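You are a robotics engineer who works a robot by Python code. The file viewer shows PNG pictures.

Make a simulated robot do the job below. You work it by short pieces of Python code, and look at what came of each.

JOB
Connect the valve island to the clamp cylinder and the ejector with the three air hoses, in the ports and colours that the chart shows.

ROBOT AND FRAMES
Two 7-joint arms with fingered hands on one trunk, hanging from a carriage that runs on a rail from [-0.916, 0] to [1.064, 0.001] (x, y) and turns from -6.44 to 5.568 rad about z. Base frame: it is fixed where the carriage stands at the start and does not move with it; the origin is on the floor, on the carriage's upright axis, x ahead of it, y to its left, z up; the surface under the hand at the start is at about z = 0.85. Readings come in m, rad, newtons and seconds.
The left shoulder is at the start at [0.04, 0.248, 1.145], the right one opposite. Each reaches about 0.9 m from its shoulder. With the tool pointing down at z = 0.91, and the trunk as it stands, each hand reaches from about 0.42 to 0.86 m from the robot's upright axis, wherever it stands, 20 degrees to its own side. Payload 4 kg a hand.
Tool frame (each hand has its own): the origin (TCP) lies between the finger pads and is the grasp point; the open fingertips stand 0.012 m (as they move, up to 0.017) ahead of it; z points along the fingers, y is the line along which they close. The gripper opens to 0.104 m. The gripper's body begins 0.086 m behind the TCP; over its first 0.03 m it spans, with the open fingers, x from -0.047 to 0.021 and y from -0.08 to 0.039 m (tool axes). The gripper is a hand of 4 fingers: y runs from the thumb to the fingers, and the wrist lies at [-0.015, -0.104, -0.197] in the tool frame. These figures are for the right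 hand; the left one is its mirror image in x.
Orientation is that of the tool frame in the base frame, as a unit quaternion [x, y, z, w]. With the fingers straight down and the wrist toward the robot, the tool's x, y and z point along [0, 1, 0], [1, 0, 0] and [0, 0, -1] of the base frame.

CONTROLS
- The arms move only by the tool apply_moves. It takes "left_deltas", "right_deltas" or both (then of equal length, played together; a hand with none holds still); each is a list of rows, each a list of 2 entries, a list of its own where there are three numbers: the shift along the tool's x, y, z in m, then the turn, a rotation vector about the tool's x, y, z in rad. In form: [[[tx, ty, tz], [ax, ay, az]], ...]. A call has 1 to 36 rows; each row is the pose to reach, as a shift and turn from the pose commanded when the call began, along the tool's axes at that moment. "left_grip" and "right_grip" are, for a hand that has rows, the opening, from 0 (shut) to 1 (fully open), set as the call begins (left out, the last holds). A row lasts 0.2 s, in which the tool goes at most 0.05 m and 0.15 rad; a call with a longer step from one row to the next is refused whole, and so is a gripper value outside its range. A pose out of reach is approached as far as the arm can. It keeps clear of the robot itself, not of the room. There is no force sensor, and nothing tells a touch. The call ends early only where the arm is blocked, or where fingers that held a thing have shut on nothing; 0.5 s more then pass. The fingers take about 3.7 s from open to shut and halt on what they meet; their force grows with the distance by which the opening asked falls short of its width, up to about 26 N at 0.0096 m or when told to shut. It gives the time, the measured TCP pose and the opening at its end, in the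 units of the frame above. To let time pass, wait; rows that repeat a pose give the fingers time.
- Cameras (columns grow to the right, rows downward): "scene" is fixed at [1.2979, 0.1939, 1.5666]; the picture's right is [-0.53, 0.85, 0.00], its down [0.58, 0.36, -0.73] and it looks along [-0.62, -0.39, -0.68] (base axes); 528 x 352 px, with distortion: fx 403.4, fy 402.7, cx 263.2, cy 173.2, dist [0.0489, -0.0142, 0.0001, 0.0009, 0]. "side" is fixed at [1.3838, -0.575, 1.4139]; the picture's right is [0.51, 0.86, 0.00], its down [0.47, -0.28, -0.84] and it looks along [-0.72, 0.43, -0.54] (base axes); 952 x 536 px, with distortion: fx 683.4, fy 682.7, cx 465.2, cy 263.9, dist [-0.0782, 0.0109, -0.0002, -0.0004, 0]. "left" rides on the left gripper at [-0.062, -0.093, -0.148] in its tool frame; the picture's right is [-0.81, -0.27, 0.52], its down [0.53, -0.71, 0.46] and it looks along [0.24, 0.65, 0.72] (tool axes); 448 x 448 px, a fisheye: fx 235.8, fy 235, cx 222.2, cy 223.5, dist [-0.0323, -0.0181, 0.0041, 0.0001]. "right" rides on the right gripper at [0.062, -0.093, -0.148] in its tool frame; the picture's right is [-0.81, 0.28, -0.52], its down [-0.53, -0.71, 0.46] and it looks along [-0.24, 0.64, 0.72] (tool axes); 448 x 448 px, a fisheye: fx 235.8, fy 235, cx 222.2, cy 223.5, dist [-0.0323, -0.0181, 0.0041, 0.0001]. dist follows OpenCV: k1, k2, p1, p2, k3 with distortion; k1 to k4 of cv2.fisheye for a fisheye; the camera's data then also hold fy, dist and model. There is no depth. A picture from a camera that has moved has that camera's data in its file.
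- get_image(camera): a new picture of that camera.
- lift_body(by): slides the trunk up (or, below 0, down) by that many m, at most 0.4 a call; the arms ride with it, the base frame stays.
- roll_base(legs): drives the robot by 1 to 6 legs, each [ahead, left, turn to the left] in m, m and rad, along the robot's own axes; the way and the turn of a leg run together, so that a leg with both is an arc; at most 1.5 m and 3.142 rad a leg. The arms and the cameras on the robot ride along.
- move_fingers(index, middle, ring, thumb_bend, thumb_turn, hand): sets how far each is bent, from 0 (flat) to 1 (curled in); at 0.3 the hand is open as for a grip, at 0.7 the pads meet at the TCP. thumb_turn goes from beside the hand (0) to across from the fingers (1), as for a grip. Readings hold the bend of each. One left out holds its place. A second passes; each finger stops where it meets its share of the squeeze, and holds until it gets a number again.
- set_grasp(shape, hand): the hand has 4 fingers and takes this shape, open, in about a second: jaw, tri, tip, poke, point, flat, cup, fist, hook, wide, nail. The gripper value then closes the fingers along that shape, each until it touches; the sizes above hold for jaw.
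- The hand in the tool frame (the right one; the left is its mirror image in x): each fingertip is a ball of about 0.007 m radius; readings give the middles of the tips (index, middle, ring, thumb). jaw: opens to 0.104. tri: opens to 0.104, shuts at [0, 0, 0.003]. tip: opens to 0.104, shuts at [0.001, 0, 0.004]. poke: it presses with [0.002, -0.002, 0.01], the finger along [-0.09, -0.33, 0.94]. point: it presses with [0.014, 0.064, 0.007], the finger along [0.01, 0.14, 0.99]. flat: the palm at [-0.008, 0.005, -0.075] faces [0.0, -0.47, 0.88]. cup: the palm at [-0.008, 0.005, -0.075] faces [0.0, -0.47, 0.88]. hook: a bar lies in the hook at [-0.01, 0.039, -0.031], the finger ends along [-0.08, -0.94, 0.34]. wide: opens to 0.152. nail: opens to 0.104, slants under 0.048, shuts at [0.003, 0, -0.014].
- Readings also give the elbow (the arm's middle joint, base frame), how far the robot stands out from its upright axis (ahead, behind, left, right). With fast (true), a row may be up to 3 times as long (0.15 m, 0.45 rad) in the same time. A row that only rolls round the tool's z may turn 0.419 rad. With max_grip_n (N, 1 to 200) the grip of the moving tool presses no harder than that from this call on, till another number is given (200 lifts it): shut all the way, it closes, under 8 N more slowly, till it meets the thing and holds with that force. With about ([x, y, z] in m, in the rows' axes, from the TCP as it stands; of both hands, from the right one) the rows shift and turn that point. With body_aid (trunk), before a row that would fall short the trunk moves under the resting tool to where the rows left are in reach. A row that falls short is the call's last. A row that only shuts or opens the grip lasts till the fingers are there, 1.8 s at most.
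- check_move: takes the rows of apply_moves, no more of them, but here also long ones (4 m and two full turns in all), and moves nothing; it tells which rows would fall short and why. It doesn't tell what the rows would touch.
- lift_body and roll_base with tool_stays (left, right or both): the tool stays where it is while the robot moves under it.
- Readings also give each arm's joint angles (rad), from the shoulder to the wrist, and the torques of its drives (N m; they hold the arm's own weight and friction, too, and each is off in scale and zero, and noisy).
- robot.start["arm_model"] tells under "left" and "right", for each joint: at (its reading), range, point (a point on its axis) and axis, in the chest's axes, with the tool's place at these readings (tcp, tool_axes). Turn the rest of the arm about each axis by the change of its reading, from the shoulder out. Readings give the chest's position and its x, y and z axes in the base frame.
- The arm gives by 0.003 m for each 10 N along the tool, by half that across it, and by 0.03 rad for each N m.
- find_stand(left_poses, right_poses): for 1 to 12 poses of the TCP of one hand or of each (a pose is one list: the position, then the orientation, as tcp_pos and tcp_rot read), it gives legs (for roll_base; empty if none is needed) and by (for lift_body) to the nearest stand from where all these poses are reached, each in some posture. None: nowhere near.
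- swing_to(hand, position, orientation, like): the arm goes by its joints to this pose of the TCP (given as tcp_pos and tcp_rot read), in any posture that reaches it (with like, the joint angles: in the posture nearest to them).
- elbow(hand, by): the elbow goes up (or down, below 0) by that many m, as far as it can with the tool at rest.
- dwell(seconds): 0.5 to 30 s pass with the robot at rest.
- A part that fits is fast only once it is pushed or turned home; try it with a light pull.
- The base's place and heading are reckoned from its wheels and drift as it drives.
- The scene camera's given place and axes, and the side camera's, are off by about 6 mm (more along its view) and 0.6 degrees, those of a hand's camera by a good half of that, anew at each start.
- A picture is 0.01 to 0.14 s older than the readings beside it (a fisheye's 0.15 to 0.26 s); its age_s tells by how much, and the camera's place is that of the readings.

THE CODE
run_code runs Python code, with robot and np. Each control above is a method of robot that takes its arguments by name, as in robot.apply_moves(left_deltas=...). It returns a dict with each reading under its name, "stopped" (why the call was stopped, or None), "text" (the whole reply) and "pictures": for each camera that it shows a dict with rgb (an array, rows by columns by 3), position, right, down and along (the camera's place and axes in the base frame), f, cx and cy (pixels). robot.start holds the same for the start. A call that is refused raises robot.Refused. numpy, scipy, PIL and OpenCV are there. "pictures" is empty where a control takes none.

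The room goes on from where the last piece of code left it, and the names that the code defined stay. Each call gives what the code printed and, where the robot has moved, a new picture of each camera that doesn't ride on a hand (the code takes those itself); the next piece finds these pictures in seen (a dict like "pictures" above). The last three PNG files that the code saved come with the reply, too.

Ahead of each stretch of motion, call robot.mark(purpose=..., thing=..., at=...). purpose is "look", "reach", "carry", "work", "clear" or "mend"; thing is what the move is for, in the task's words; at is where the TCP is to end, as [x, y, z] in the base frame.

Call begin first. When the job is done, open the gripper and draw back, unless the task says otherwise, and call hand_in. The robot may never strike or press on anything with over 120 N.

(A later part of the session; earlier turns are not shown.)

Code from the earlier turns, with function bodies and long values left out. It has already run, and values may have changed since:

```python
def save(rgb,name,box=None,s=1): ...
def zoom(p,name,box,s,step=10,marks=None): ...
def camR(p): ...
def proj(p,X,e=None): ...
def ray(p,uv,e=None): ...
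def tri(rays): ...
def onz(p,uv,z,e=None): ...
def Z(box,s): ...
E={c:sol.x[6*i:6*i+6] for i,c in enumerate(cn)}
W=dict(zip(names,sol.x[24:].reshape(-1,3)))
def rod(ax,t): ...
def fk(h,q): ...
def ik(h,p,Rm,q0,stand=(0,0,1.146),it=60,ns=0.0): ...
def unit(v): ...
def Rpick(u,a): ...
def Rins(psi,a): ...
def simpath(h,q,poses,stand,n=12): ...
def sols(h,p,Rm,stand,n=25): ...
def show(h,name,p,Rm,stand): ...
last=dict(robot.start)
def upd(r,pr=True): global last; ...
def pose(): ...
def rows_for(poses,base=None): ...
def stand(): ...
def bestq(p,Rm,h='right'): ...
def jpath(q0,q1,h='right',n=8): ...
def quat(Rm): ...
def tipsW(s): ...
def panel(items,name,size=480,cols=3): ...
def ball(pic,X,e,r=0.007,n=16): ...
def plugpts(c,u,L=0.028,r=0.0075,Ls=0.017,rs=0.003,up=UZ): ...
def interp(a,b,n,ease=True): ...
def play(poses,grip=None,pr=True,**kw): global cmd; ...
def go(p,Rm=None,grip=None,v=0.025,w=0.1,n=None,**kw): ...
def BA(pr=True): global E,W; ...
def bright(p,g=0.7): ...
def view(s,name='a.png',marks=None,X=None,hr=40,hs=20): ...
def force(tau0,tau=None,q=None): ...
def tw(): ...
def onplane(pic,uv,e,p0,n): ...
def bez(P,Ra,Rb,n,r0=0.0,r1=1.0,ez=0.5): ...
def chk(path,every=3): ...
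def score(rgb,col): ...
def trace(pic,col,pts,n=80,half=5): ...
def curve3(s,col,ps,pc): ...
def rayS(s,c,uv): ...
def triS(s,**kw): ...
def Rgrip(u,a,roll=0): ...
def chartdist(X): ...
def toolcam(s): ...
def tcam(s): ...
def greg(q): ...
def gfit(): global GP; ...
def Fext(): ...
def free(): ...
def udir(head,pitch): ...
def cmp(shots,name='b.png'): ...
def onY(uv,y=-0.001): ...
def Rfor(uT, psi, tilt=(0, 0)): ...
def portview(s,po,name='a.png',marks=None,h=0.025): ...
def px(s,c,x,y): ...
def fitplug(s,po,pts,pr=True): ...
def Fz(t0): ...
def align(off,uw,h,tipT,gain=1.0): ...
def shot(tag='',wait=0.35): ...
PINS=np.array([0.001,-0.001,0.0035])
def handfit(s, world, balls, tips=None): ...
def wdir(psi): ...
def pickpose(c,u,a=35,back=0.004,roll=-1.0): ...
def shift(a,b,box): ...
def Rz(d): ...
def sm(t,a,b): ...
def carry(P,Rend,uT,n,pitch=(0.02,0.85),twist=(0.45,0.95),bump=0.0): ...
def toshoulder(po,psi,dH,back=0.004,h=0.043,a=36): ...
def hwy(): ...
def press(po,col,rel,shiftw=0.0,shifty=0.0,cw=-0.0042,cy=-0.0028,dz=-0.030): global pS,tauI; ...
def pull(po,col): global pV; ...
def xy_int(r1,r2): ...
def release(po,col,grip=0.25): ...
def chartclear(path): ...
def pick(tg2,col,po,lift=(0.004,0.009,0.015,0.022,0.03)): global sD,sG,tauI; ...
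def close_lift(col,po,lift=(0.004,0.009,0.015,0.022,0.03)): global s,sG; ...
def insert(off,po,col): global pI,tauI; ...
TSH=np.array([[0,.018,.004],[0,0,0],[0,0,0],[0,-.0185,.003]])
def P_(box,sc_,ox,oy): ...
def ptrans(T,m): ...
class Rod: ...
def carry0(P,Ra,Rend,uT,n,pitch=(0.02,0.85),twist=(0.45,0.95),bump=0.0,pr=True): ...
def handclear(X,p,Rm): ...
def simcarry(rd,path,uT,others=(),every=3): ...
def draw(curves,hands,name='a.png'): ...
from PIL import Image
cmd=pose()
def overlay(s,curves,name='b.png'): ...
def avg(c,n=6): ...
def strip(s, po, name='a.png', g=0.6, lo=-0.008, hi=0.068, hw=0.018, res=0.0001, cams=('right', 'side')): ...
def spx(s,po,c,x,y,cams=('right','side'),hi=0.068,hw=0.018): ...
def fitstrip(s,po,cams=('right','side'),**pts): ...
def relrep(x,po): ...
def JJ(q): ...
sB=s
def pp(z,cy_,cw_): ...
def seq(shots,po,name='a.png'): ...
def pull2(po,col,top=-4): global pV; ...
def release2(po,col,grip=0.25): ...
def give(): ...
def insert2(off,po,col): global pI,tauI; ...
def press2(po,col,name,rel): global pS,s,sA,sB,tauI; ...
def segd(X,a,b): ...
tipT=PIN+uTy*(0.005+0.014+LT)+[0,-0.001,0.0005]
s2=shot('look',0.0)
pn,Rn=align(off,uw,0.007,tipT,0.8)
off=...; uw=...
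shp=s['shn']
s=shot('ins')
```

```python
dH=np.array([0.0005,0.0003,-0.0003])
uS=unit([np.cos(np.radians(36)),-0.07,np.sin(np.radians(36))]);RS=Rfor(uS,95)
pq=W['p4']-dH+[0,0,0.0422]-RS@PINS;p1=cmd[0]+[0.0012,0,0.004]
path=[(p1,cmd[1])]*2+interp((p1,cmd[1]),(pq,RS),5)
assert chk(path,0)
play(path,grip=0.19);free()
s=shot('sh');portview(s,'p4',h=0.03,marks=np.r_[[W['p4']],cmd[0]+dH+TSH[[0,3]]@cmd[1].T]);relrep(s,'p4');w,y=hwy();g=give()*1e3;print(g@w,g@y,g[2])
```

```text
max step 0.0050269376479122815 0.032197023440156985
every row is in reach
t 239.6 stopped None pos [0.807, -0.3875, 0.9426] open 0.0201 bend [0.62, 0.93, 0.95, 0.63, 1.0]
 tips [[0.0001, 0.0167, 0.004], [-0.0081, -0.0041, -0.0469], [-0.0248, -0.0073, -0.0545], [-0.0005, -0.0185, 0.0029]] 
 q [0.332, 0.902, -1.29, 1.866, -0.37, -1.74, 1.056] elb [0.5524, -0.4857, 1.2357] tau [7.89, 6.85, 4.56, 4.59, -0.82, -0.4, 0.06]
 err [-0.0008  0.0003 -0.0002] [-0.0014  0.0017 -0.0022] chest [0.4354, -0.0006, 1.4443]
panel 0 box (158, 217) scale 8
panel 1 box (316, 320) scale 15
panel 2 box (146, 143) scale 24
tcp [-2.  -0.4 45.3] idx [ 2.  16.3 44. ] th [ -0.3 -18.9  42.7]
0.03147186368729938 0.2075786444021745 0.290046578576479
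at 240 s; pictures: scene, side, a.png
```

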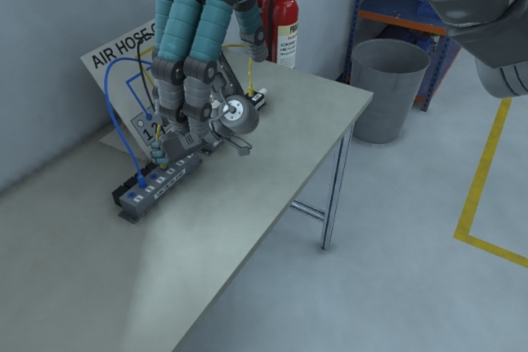

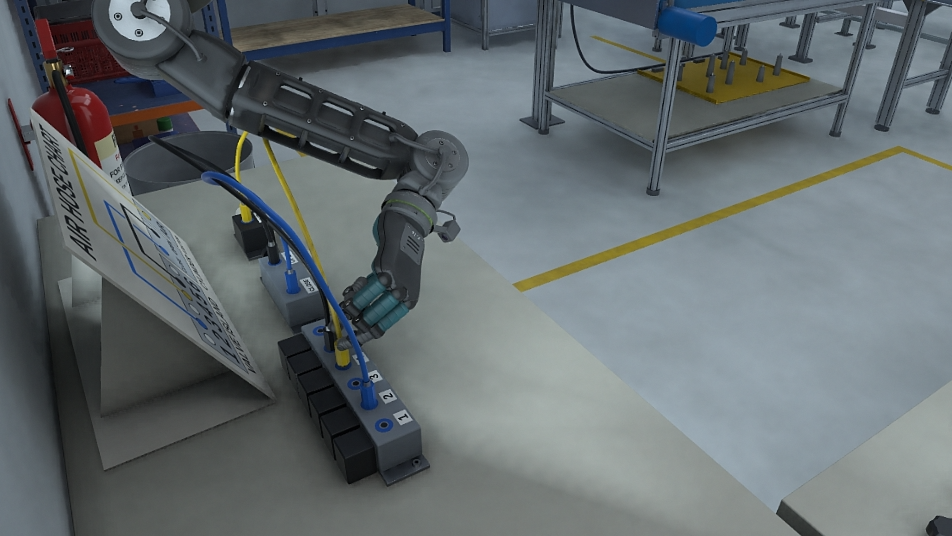

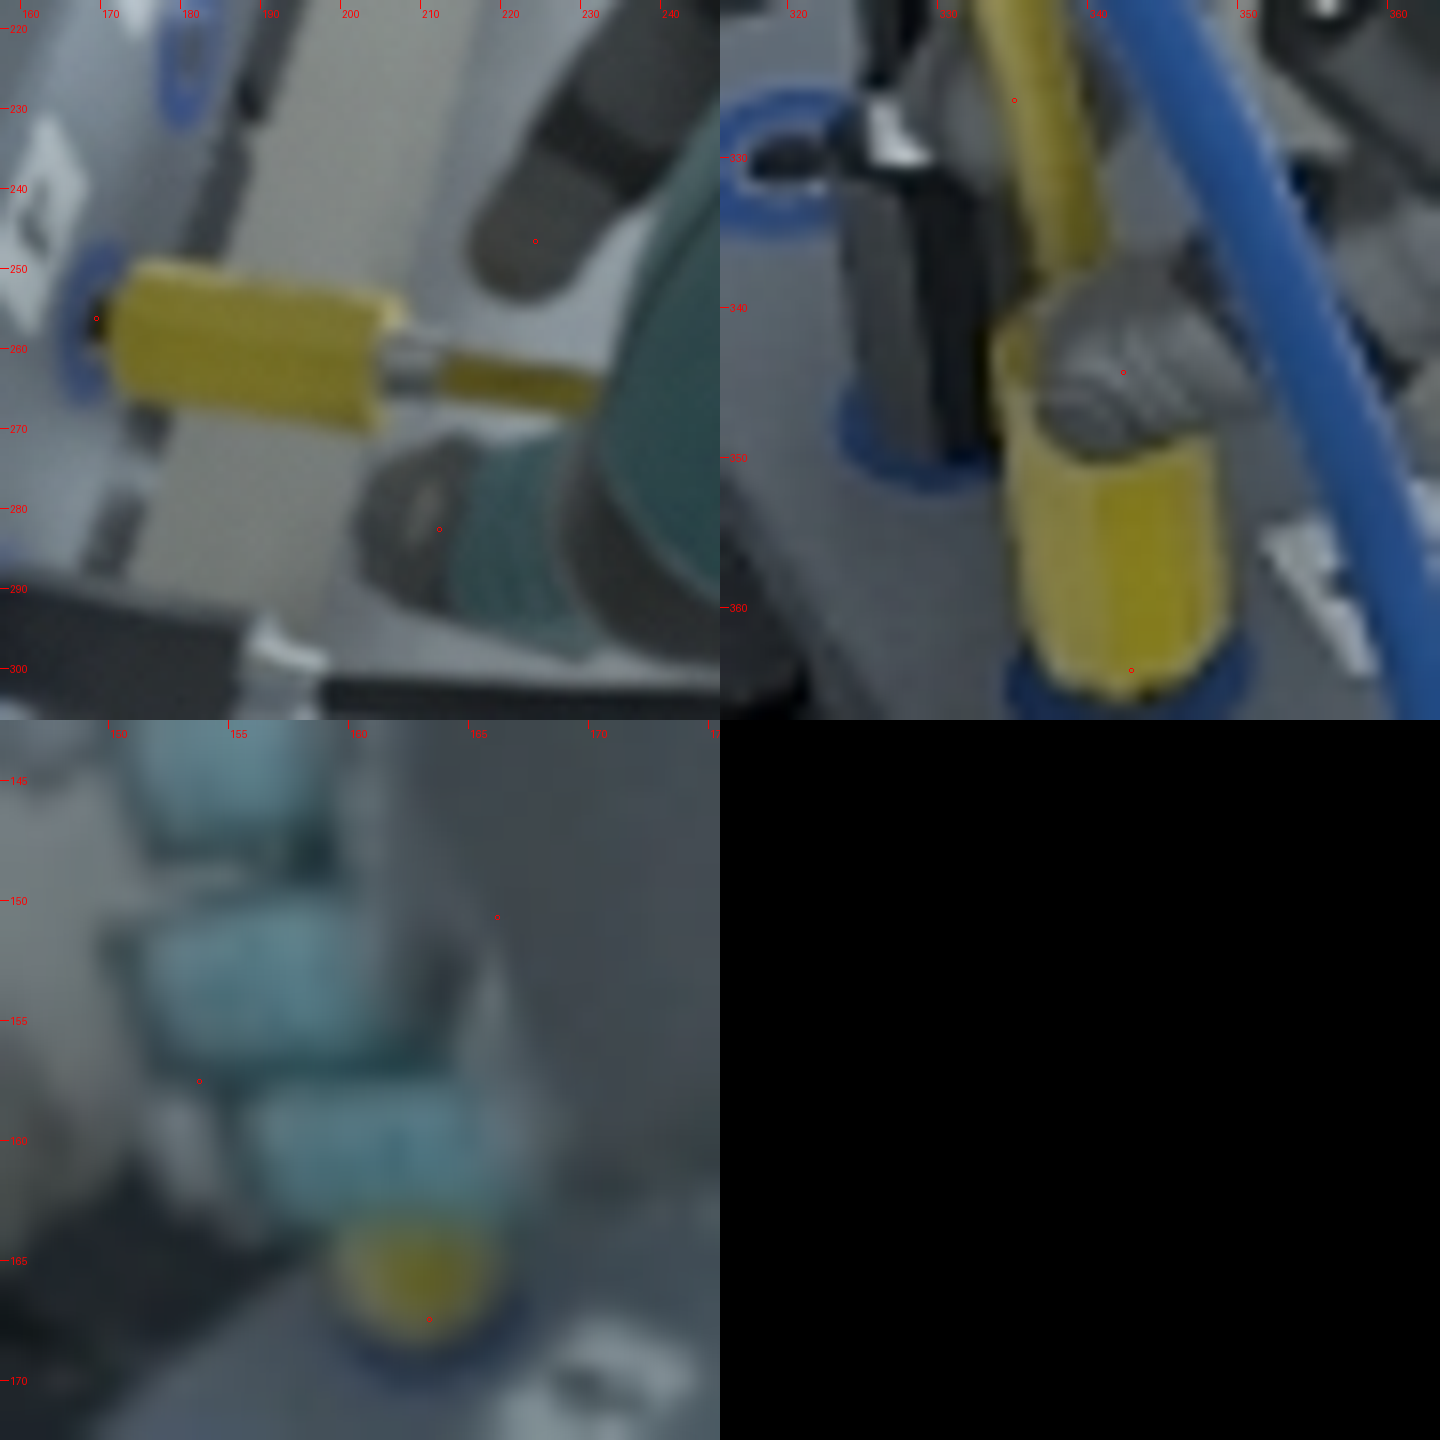

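```python
TS2=TSH.copy();TS2[0,1]=0.017
dH=handfit(s,[(W['p4'],px(s,'right',95,324))],[('side',3,px(s,'side',1005,100)),('side',0,px(s,'side',1122,364))],tips=TS2)
rel=cmd[0]+dH+cmd[1]@PINS-W['p4'];w,y=hwy();print(rel,rel@w,rel@y)
press2('p4','yellow','port 4',rel)
```

```text
hand offset mm [-0.3  0.4 -1. ] +- [0.5 0.4 0.5] [-0.5 -0.8  1.2  0.3 -0.5  0.3 -0.1  0.1 -0.2]
[-0.0008  0.0001  0.0415] -7.012815177897794e-05 -0.0007825112771873342
tcp [-1.6 -0.  44.4] idx [ 1.6  9.2 41.7] th [ -0.1 -12.   42.2]
[-0.1  0.1  0.1] 0.0046
tcp [-1.6  0.3 38.6] idx [ 2.1  8.2 34.9] th [ 3.2 -8.1 40.6]
[ 2.2 -0.1 12.9]
t 242.9 stopped None pos [0.8065, -0.3867, 0.9318] open 0.0 bend [0.65, 1.0, 1.0, 0.7, 1.0]
 tips [[0.0016, 0.0078, 0.0052], [-0.0079, -0.0022, -0.058], [-0.0248, -0.0043, -0.0658], [-0.0048, -0.0073, 0.0036]] 
 q [0.319, 0.876, -1.295, 1.826, -0.396, -1.735, 1.079] elb [0.556, -0.4777, 1.2276] tau [0.39, 3.77, 0.04, 1.74, 2.23, 1.2, 0.39]
 err [ 0.0061 -0.      0.007 ] [-0.0074 -0.0144 -0.0067] chest [0.4373, 0.0007, 1.4444]
tcp [-2.8 -0.9 34.5] idx [ 1.   7.  30.8] th [ 2.5 -8.7 35.6]
[ 2.7  0.7 17.9]
panel 0 box (156, 220) scale 6
panel 1 box (163, 222) scale 6
panel 2 box (170, 223) scale 6
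panel 3 box (317, 323) scale 10
panel 4 box (317, 323) scale 10
panel 5 box (317, 323) scale 10
at 243 s; pictures: scene, side, a.png
```

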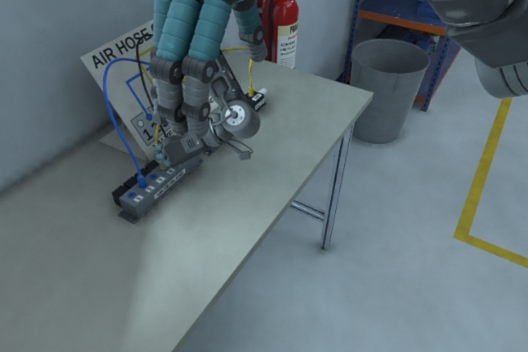

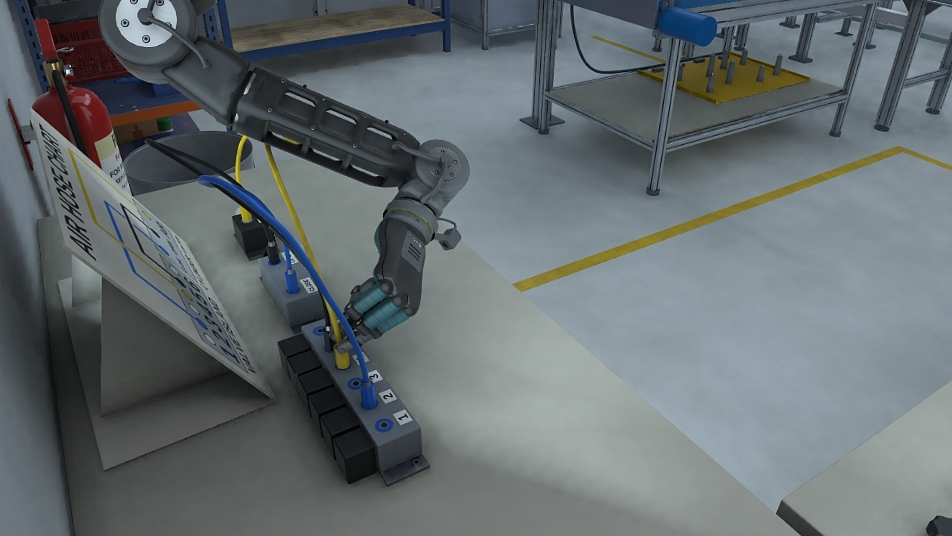

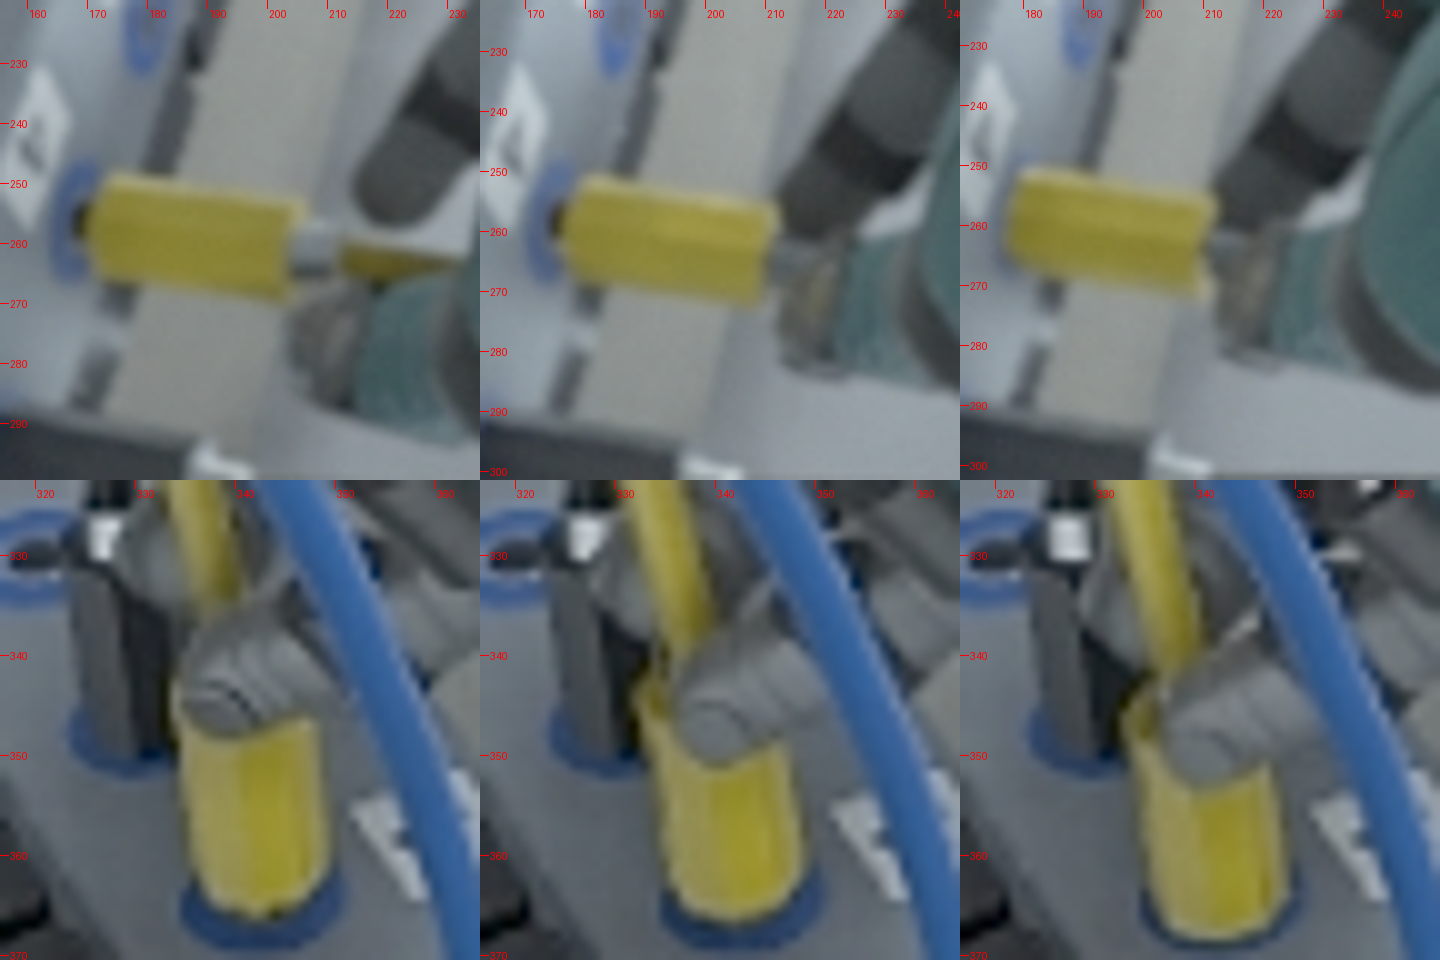

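```python
sP=s;strip(sP,'p4','c.png')
pull2('port 4','yellow',top=-3.5)
s=shot('pull',0.2);relrep(s,'p4');seq([sB,sP,s],'p4');strip(s,'p4','b.png')
```

```text
t 244.3 stopped None pos [0.8092, -0.3881, 0.9356] open 0.0 bend [0.65, 1.0, 1.0, 0.7, 1.0]
 tips [[0.0011, 0.0067, 0.0043], [-0.0079, -0.0027, -0.0582], [-0.0249, -0.0043, -0.0648], [-0.0057, -0.0083, 0.0035]] 
 q [0.326, 0.89, -1.283, 1.845, -0.375, -1.726, 1.059] elb [0.5525, -0.4835, 1.231] tau [10.97, 9.03, 6.96, 5.22, -2.23, -1.69, -0.24]
 err [-0.0002 -0.0004 -0.0047] [ 0.0038  0.0026 -0.0026] chest [0.4363, 0.0014, 1.4437]
[-0.   1.5 -9.6]
tcp [-1.7  1.9 38.3] idx [ 1.5  8.6 35.3] th [ 4.1 -6.9 40.2]
panel 0 box (156, 220) scale 6
panel 1 box (170, 223) scale 6
panel 2 box (163, 224) scale 6
panel 3 box (317, 323) scale 10
panel 4 box (317, 323) scale 10
panel 5 box (317, 323) scale 10
at 244 s; pictures: scene, side, c.png, a.png, b.png
```

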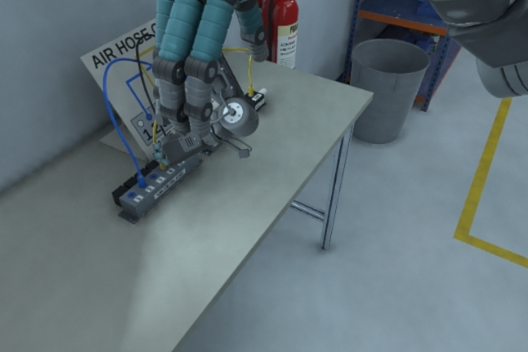

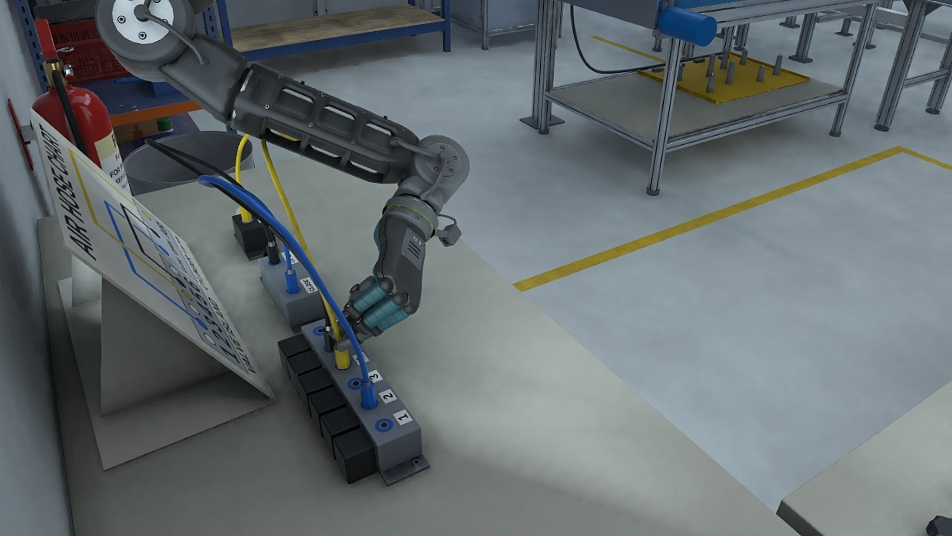

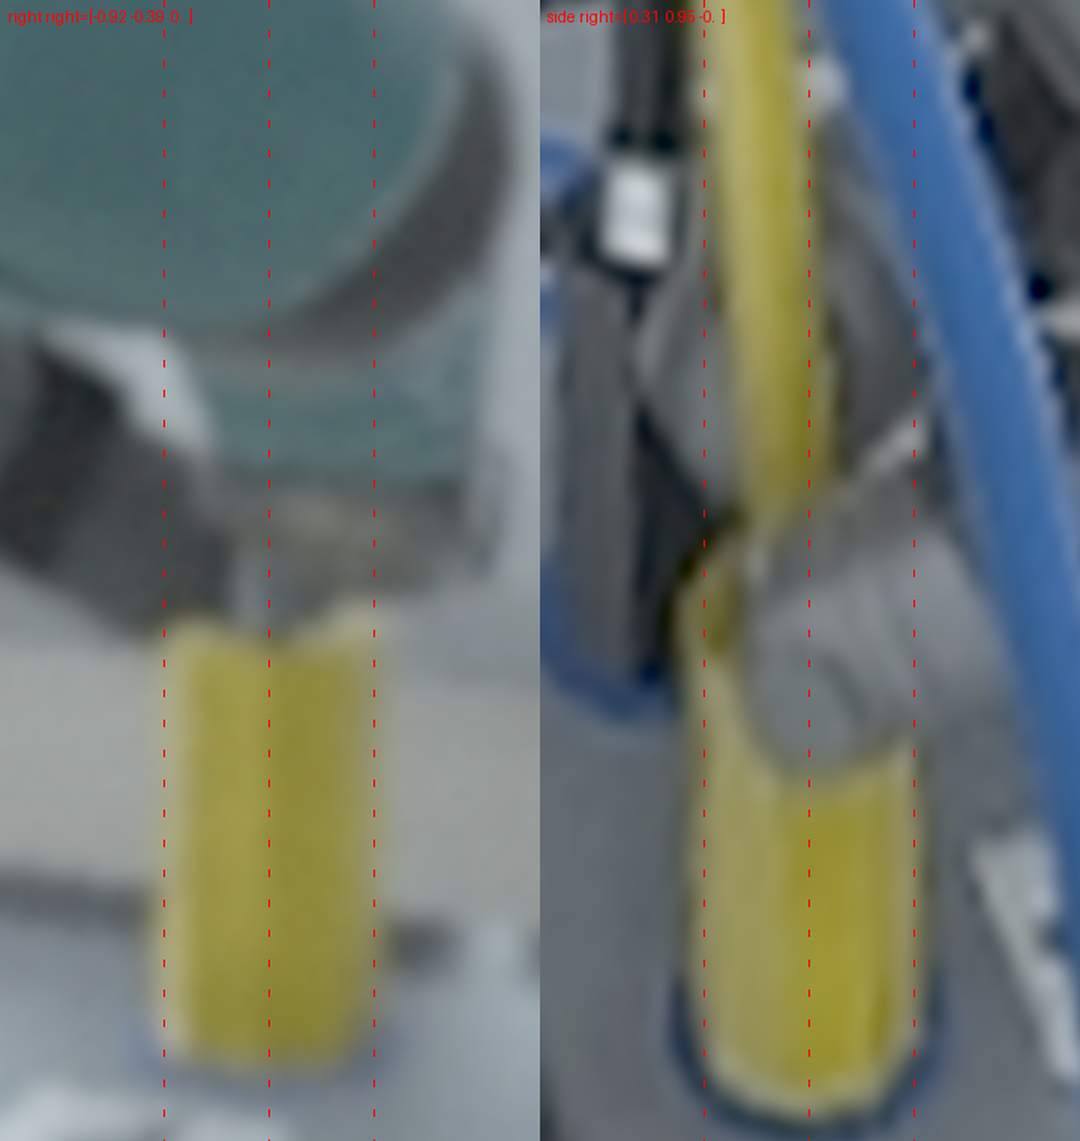

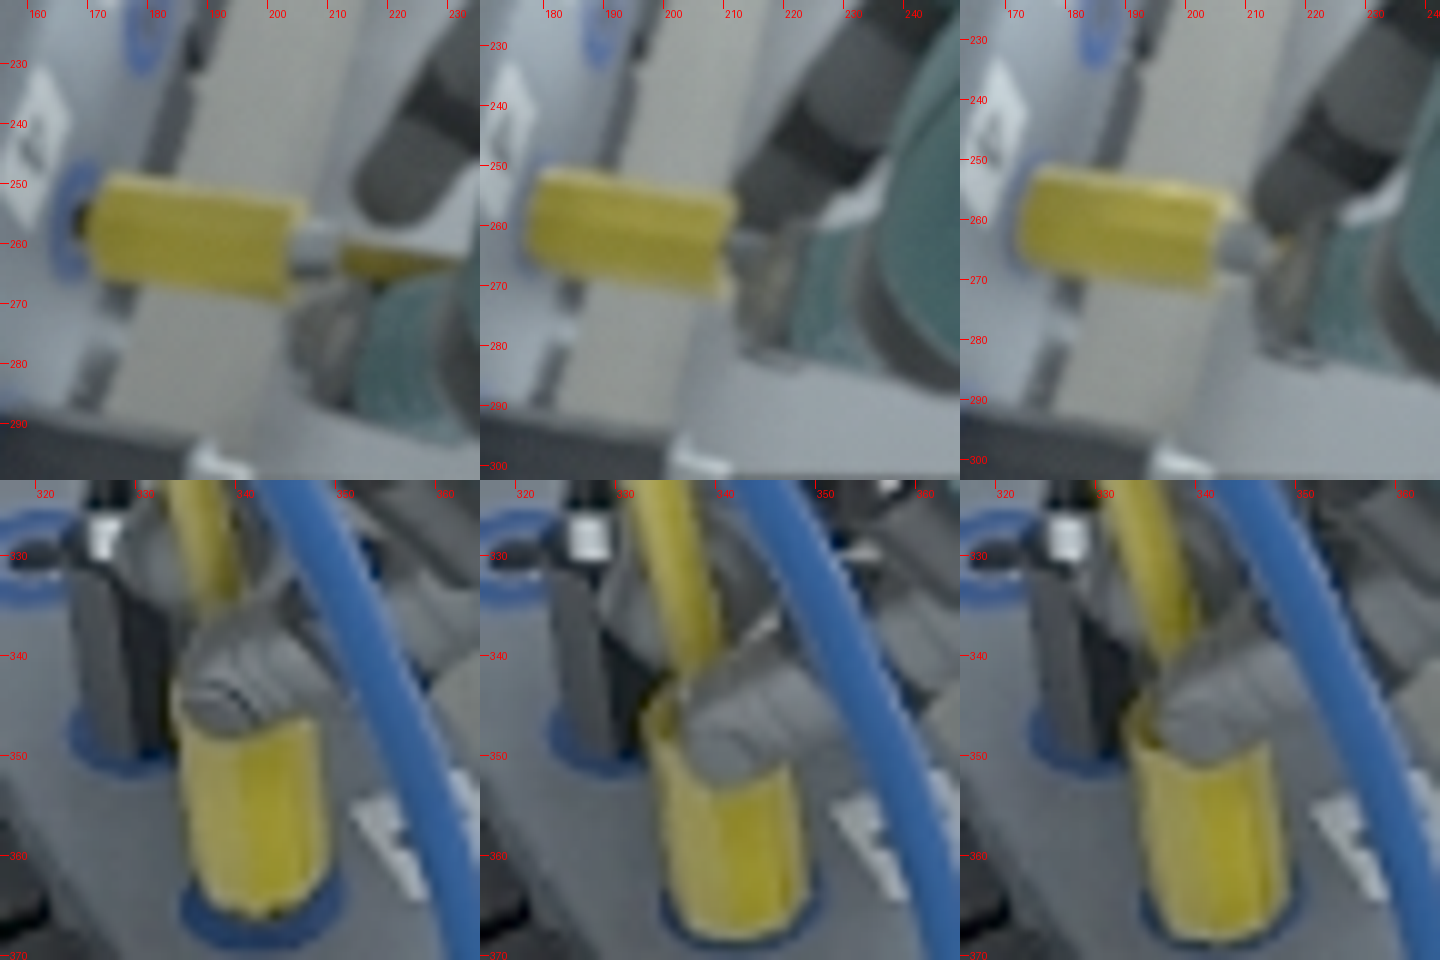

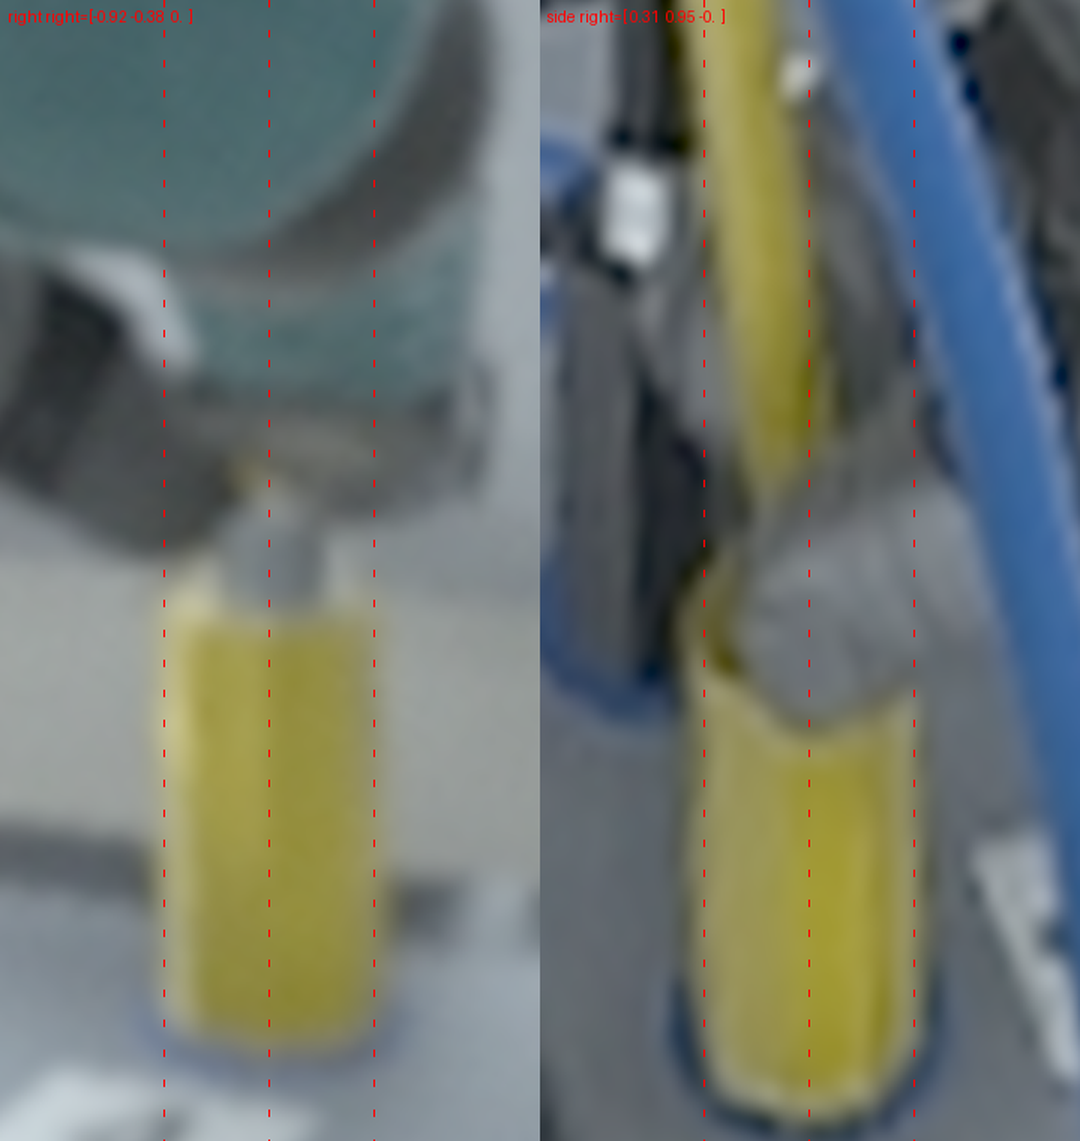

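```python
p1=pp(-7.5,0,0)[0];pe=p1-w*0.12+[0.01,0,0.05]
path=bez([p1,p1-w*0.07+[0,0,0.008],pe+[0,-0.015,-0.03],pe],cmd[1],Rz(10)@cmd[1],9,0.2,1.0,ez=0.25)
assert chk(path,3)
robot.mark(purpose='clear',thing='yellow plug in port 4',at=(pe+[0,0,0.13]).round(3).tolist())
play([(p1,cmd[1])]*2,grip=0.2,pr=False);print(last['right_opening'])
play(path,grip=1.0,max_grip_n=200)
sW=shot('back',0.0)
upd(robot.lift_body(by=0.13));cmd=pose()
s=shot('final',1.0)
panel([(bright(s['side'],0.75),proj(s['side'],W[p]+[0,0,0.018],E['side'])[0],24) for p in ('close','open','air','p2','p5','p4')],'a.png')
Image.fromarray(s['scene']['rgb']).resize((1584,1056),Image.LANCZOS).save('b.png')
Image.fromarray(np.concatenate([sW['right']['rgb'],s['right']['rgb']],1)).resize((1792,896),Image.LANCZOS).save('c.png')
```

```text
max step 0.019317839799233277 0.027651551917782447
[ 0.816 -0.332  0.945] cam [ 0.739 -0.166  0.976] wr [ 0.721 -0.17   1.066]
[ 0.826 -0.289  0.963] cam [ 0.735 -0.13   0.993] wr [ 0.718 -0.135  1.083]
[ 0.829 -0.268  0.986] cam [ 0.728 -0.116  1.017] wr [ 0.711 -0.122  1.107]
every row is in reach
0.0208
t 247.5 stopped None pos [0.8288, -0.2692, 0.9849] open 0.0979 bend [0.3, 0.93, 0.95, 0.34, 0.97]
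 tips [[-0.0005, 0.0583, 0.0021], [-0.0085, -0.0035, -0.0468], [-0.0257, -0.0065, -0.0557], [0.0003, -0.0592, 0.001]] 
 q [0.436, 0.716, -1.379, 1.948, -0.449, -1.866, 0.867] elb [0.5932, -0.4378, 1.2071] tau [9.05, 2.52, 4.42, 5.19, -0.94, -0.3, -0.01]
 err [-0.0002 -0.0008 -0.0014] [ 0.      0.0006 -0.0013] chest [0.4366, 0.0009, 1.444]
t 249.7 stopped None pos [0.829, -0.2692, 1.1149] open 0.0979 bend [0.3, 0.93, 0.95, 0.34, 0.97]
 tips [[-0.0005, 0.0583, 0.0021], [-0.0085, -0.0035, -0.0468], [-0.0257, -0.0065, -0.0557], [0.0003, -0.0592, 0.001]] 
 q [0.435, 0.714, -1.379, 1.946, -0.45, -1.864, 0.869] elb [0.5907, -0.4337, 1.3356] tau [9.03, 2.74, 4.65, 5.58, -0.84, -0.27, 0.0]
panel 0 box (267, 254) scale 10
panel 1 box (248, 227) scale 10
panel 2 box (221, 185) scale 10
panel 3 box (344, 367) scale 10
panel 4 box (306, 311) scale 10
panel 5 box (317, 328) scale 10
at 250 s; pictures: scene, side, a.png, b.png, c.png
```

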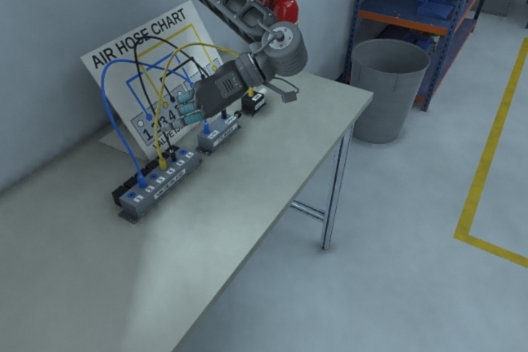

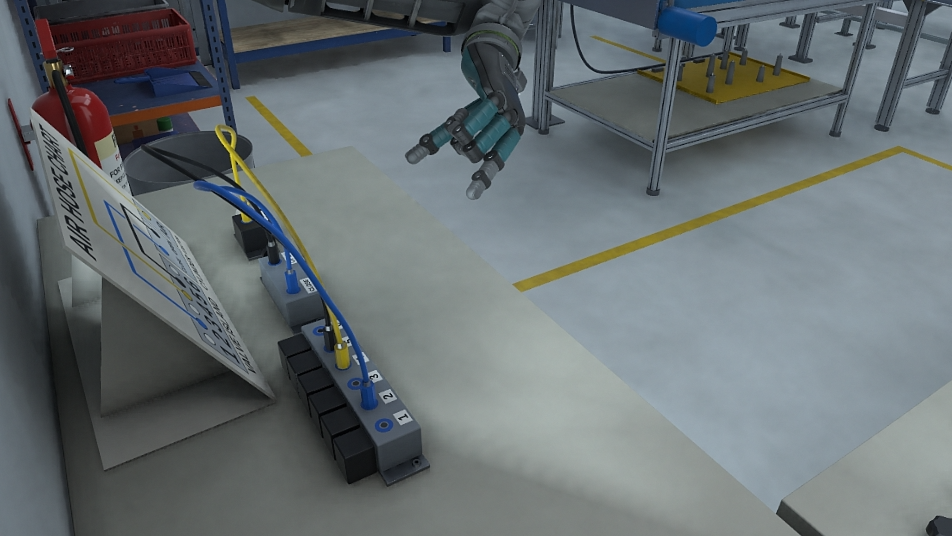

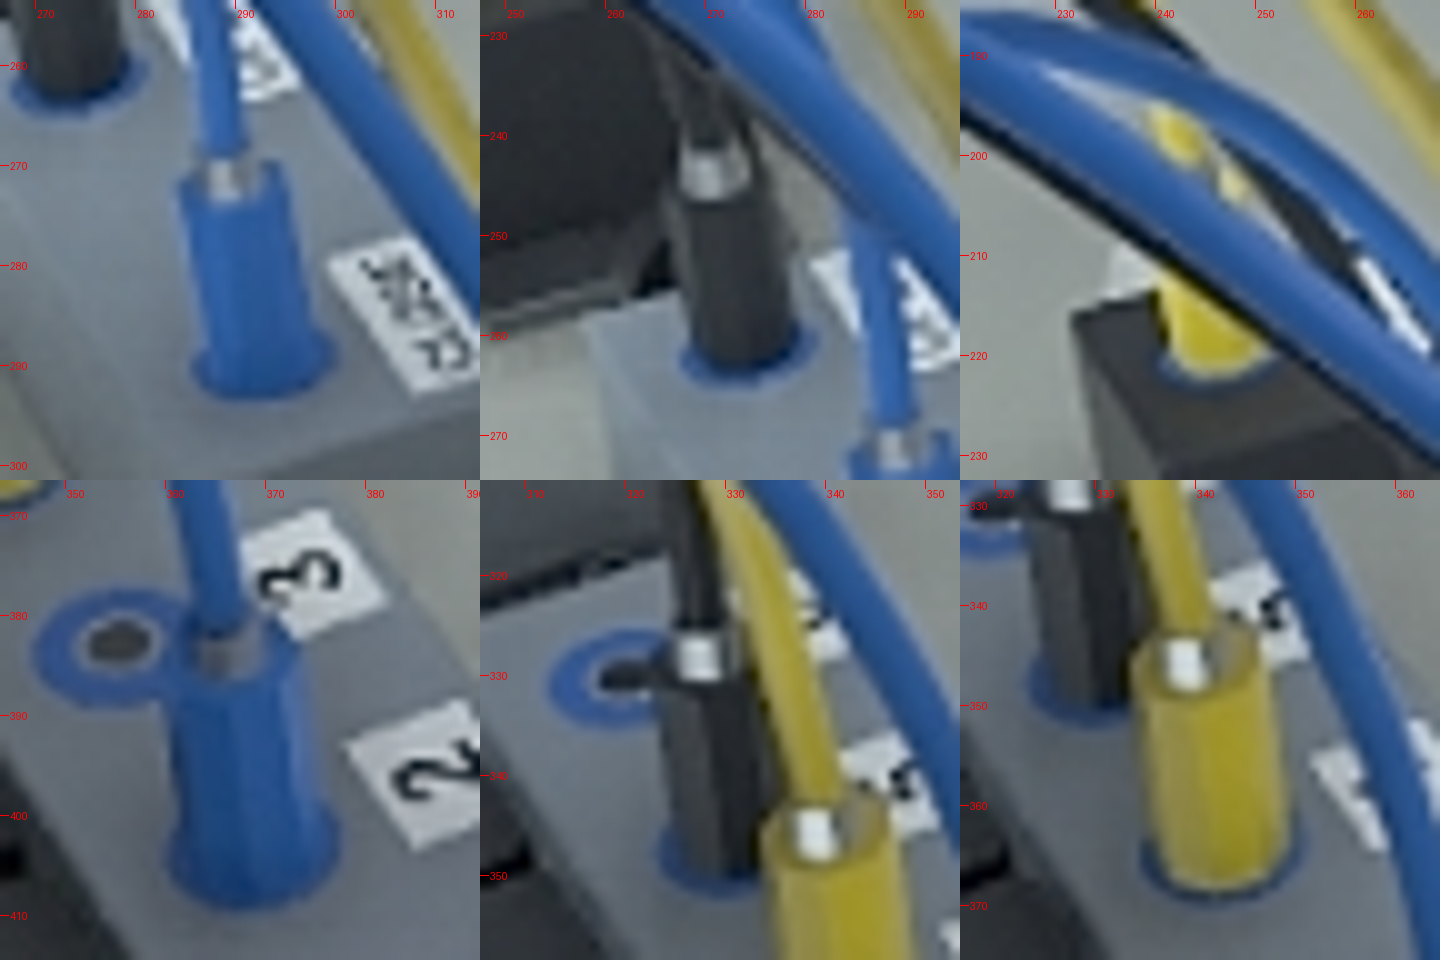

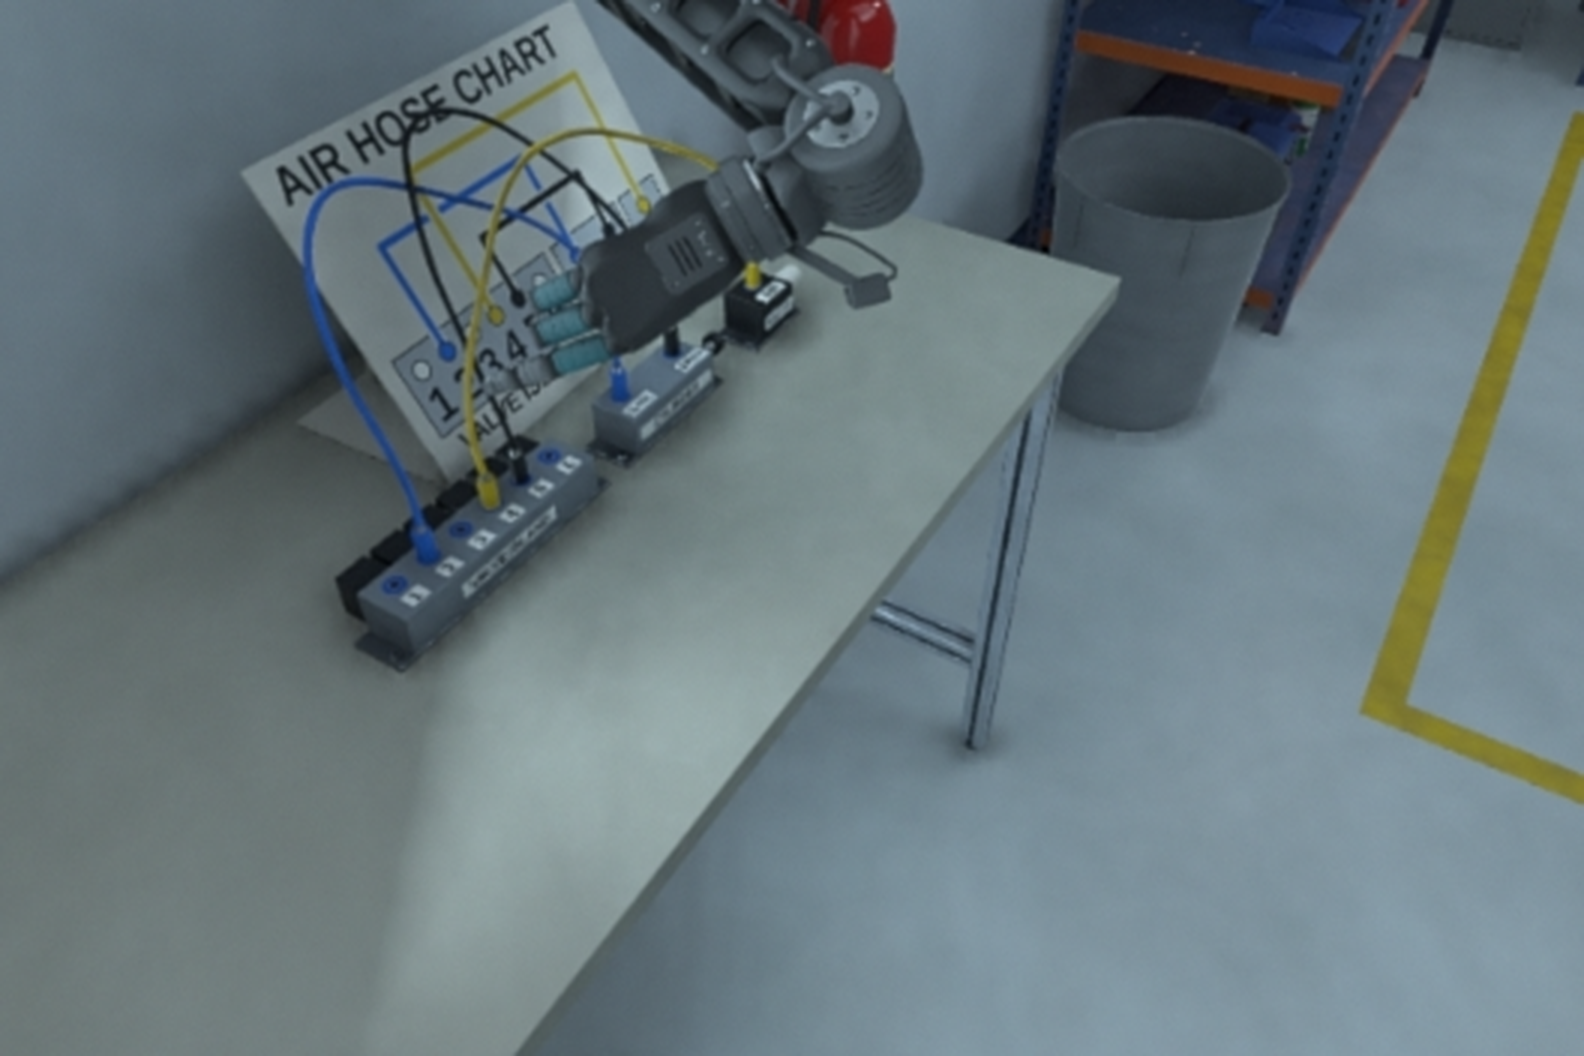

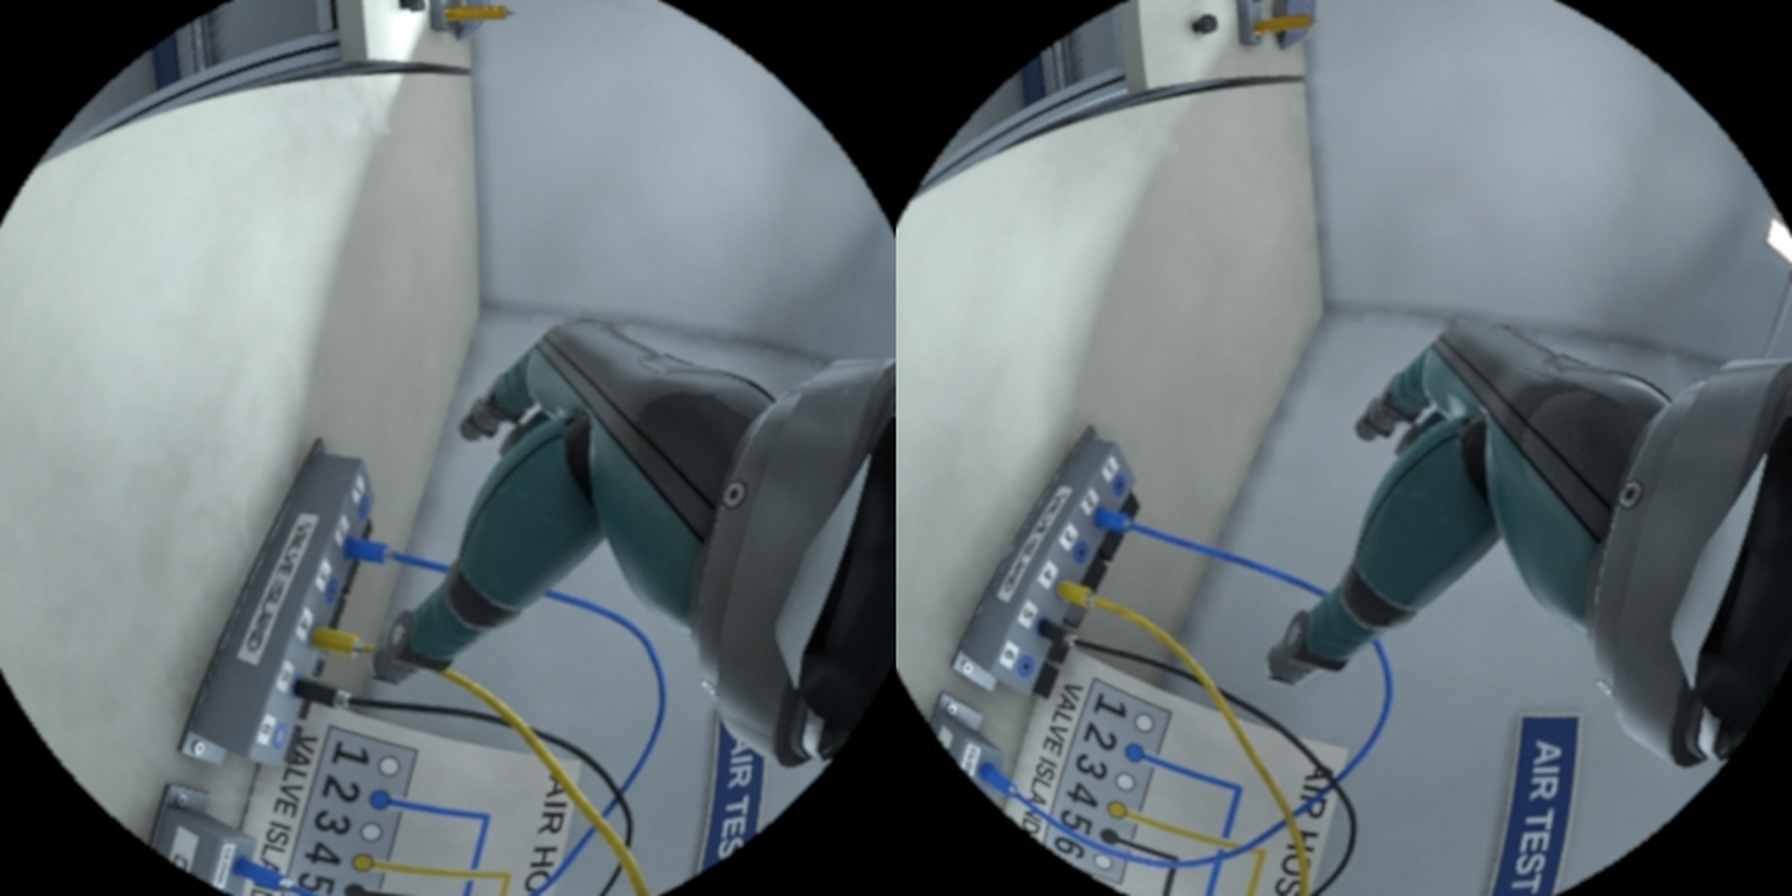

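```python
a=robot.start['pictures']['side']['rgb'];b=s['side']['rgb']
Image.fromarray(np.concatenate([a,((a.astype(int)+b)//2).astype(np.uint8)],0)).save('a.png')
a=robot.start['pictures']['scene']['rgb'];b=s['scene']['rgb']
Image.fromarray(np.concatenate([a,((a.astype(int)+b)//2).astype(np.uint8)],1)).resize((1848,616),Image.LANCZOS).save('b.png')
```

```text
at 250 s; pictures: a.png, b.png
```

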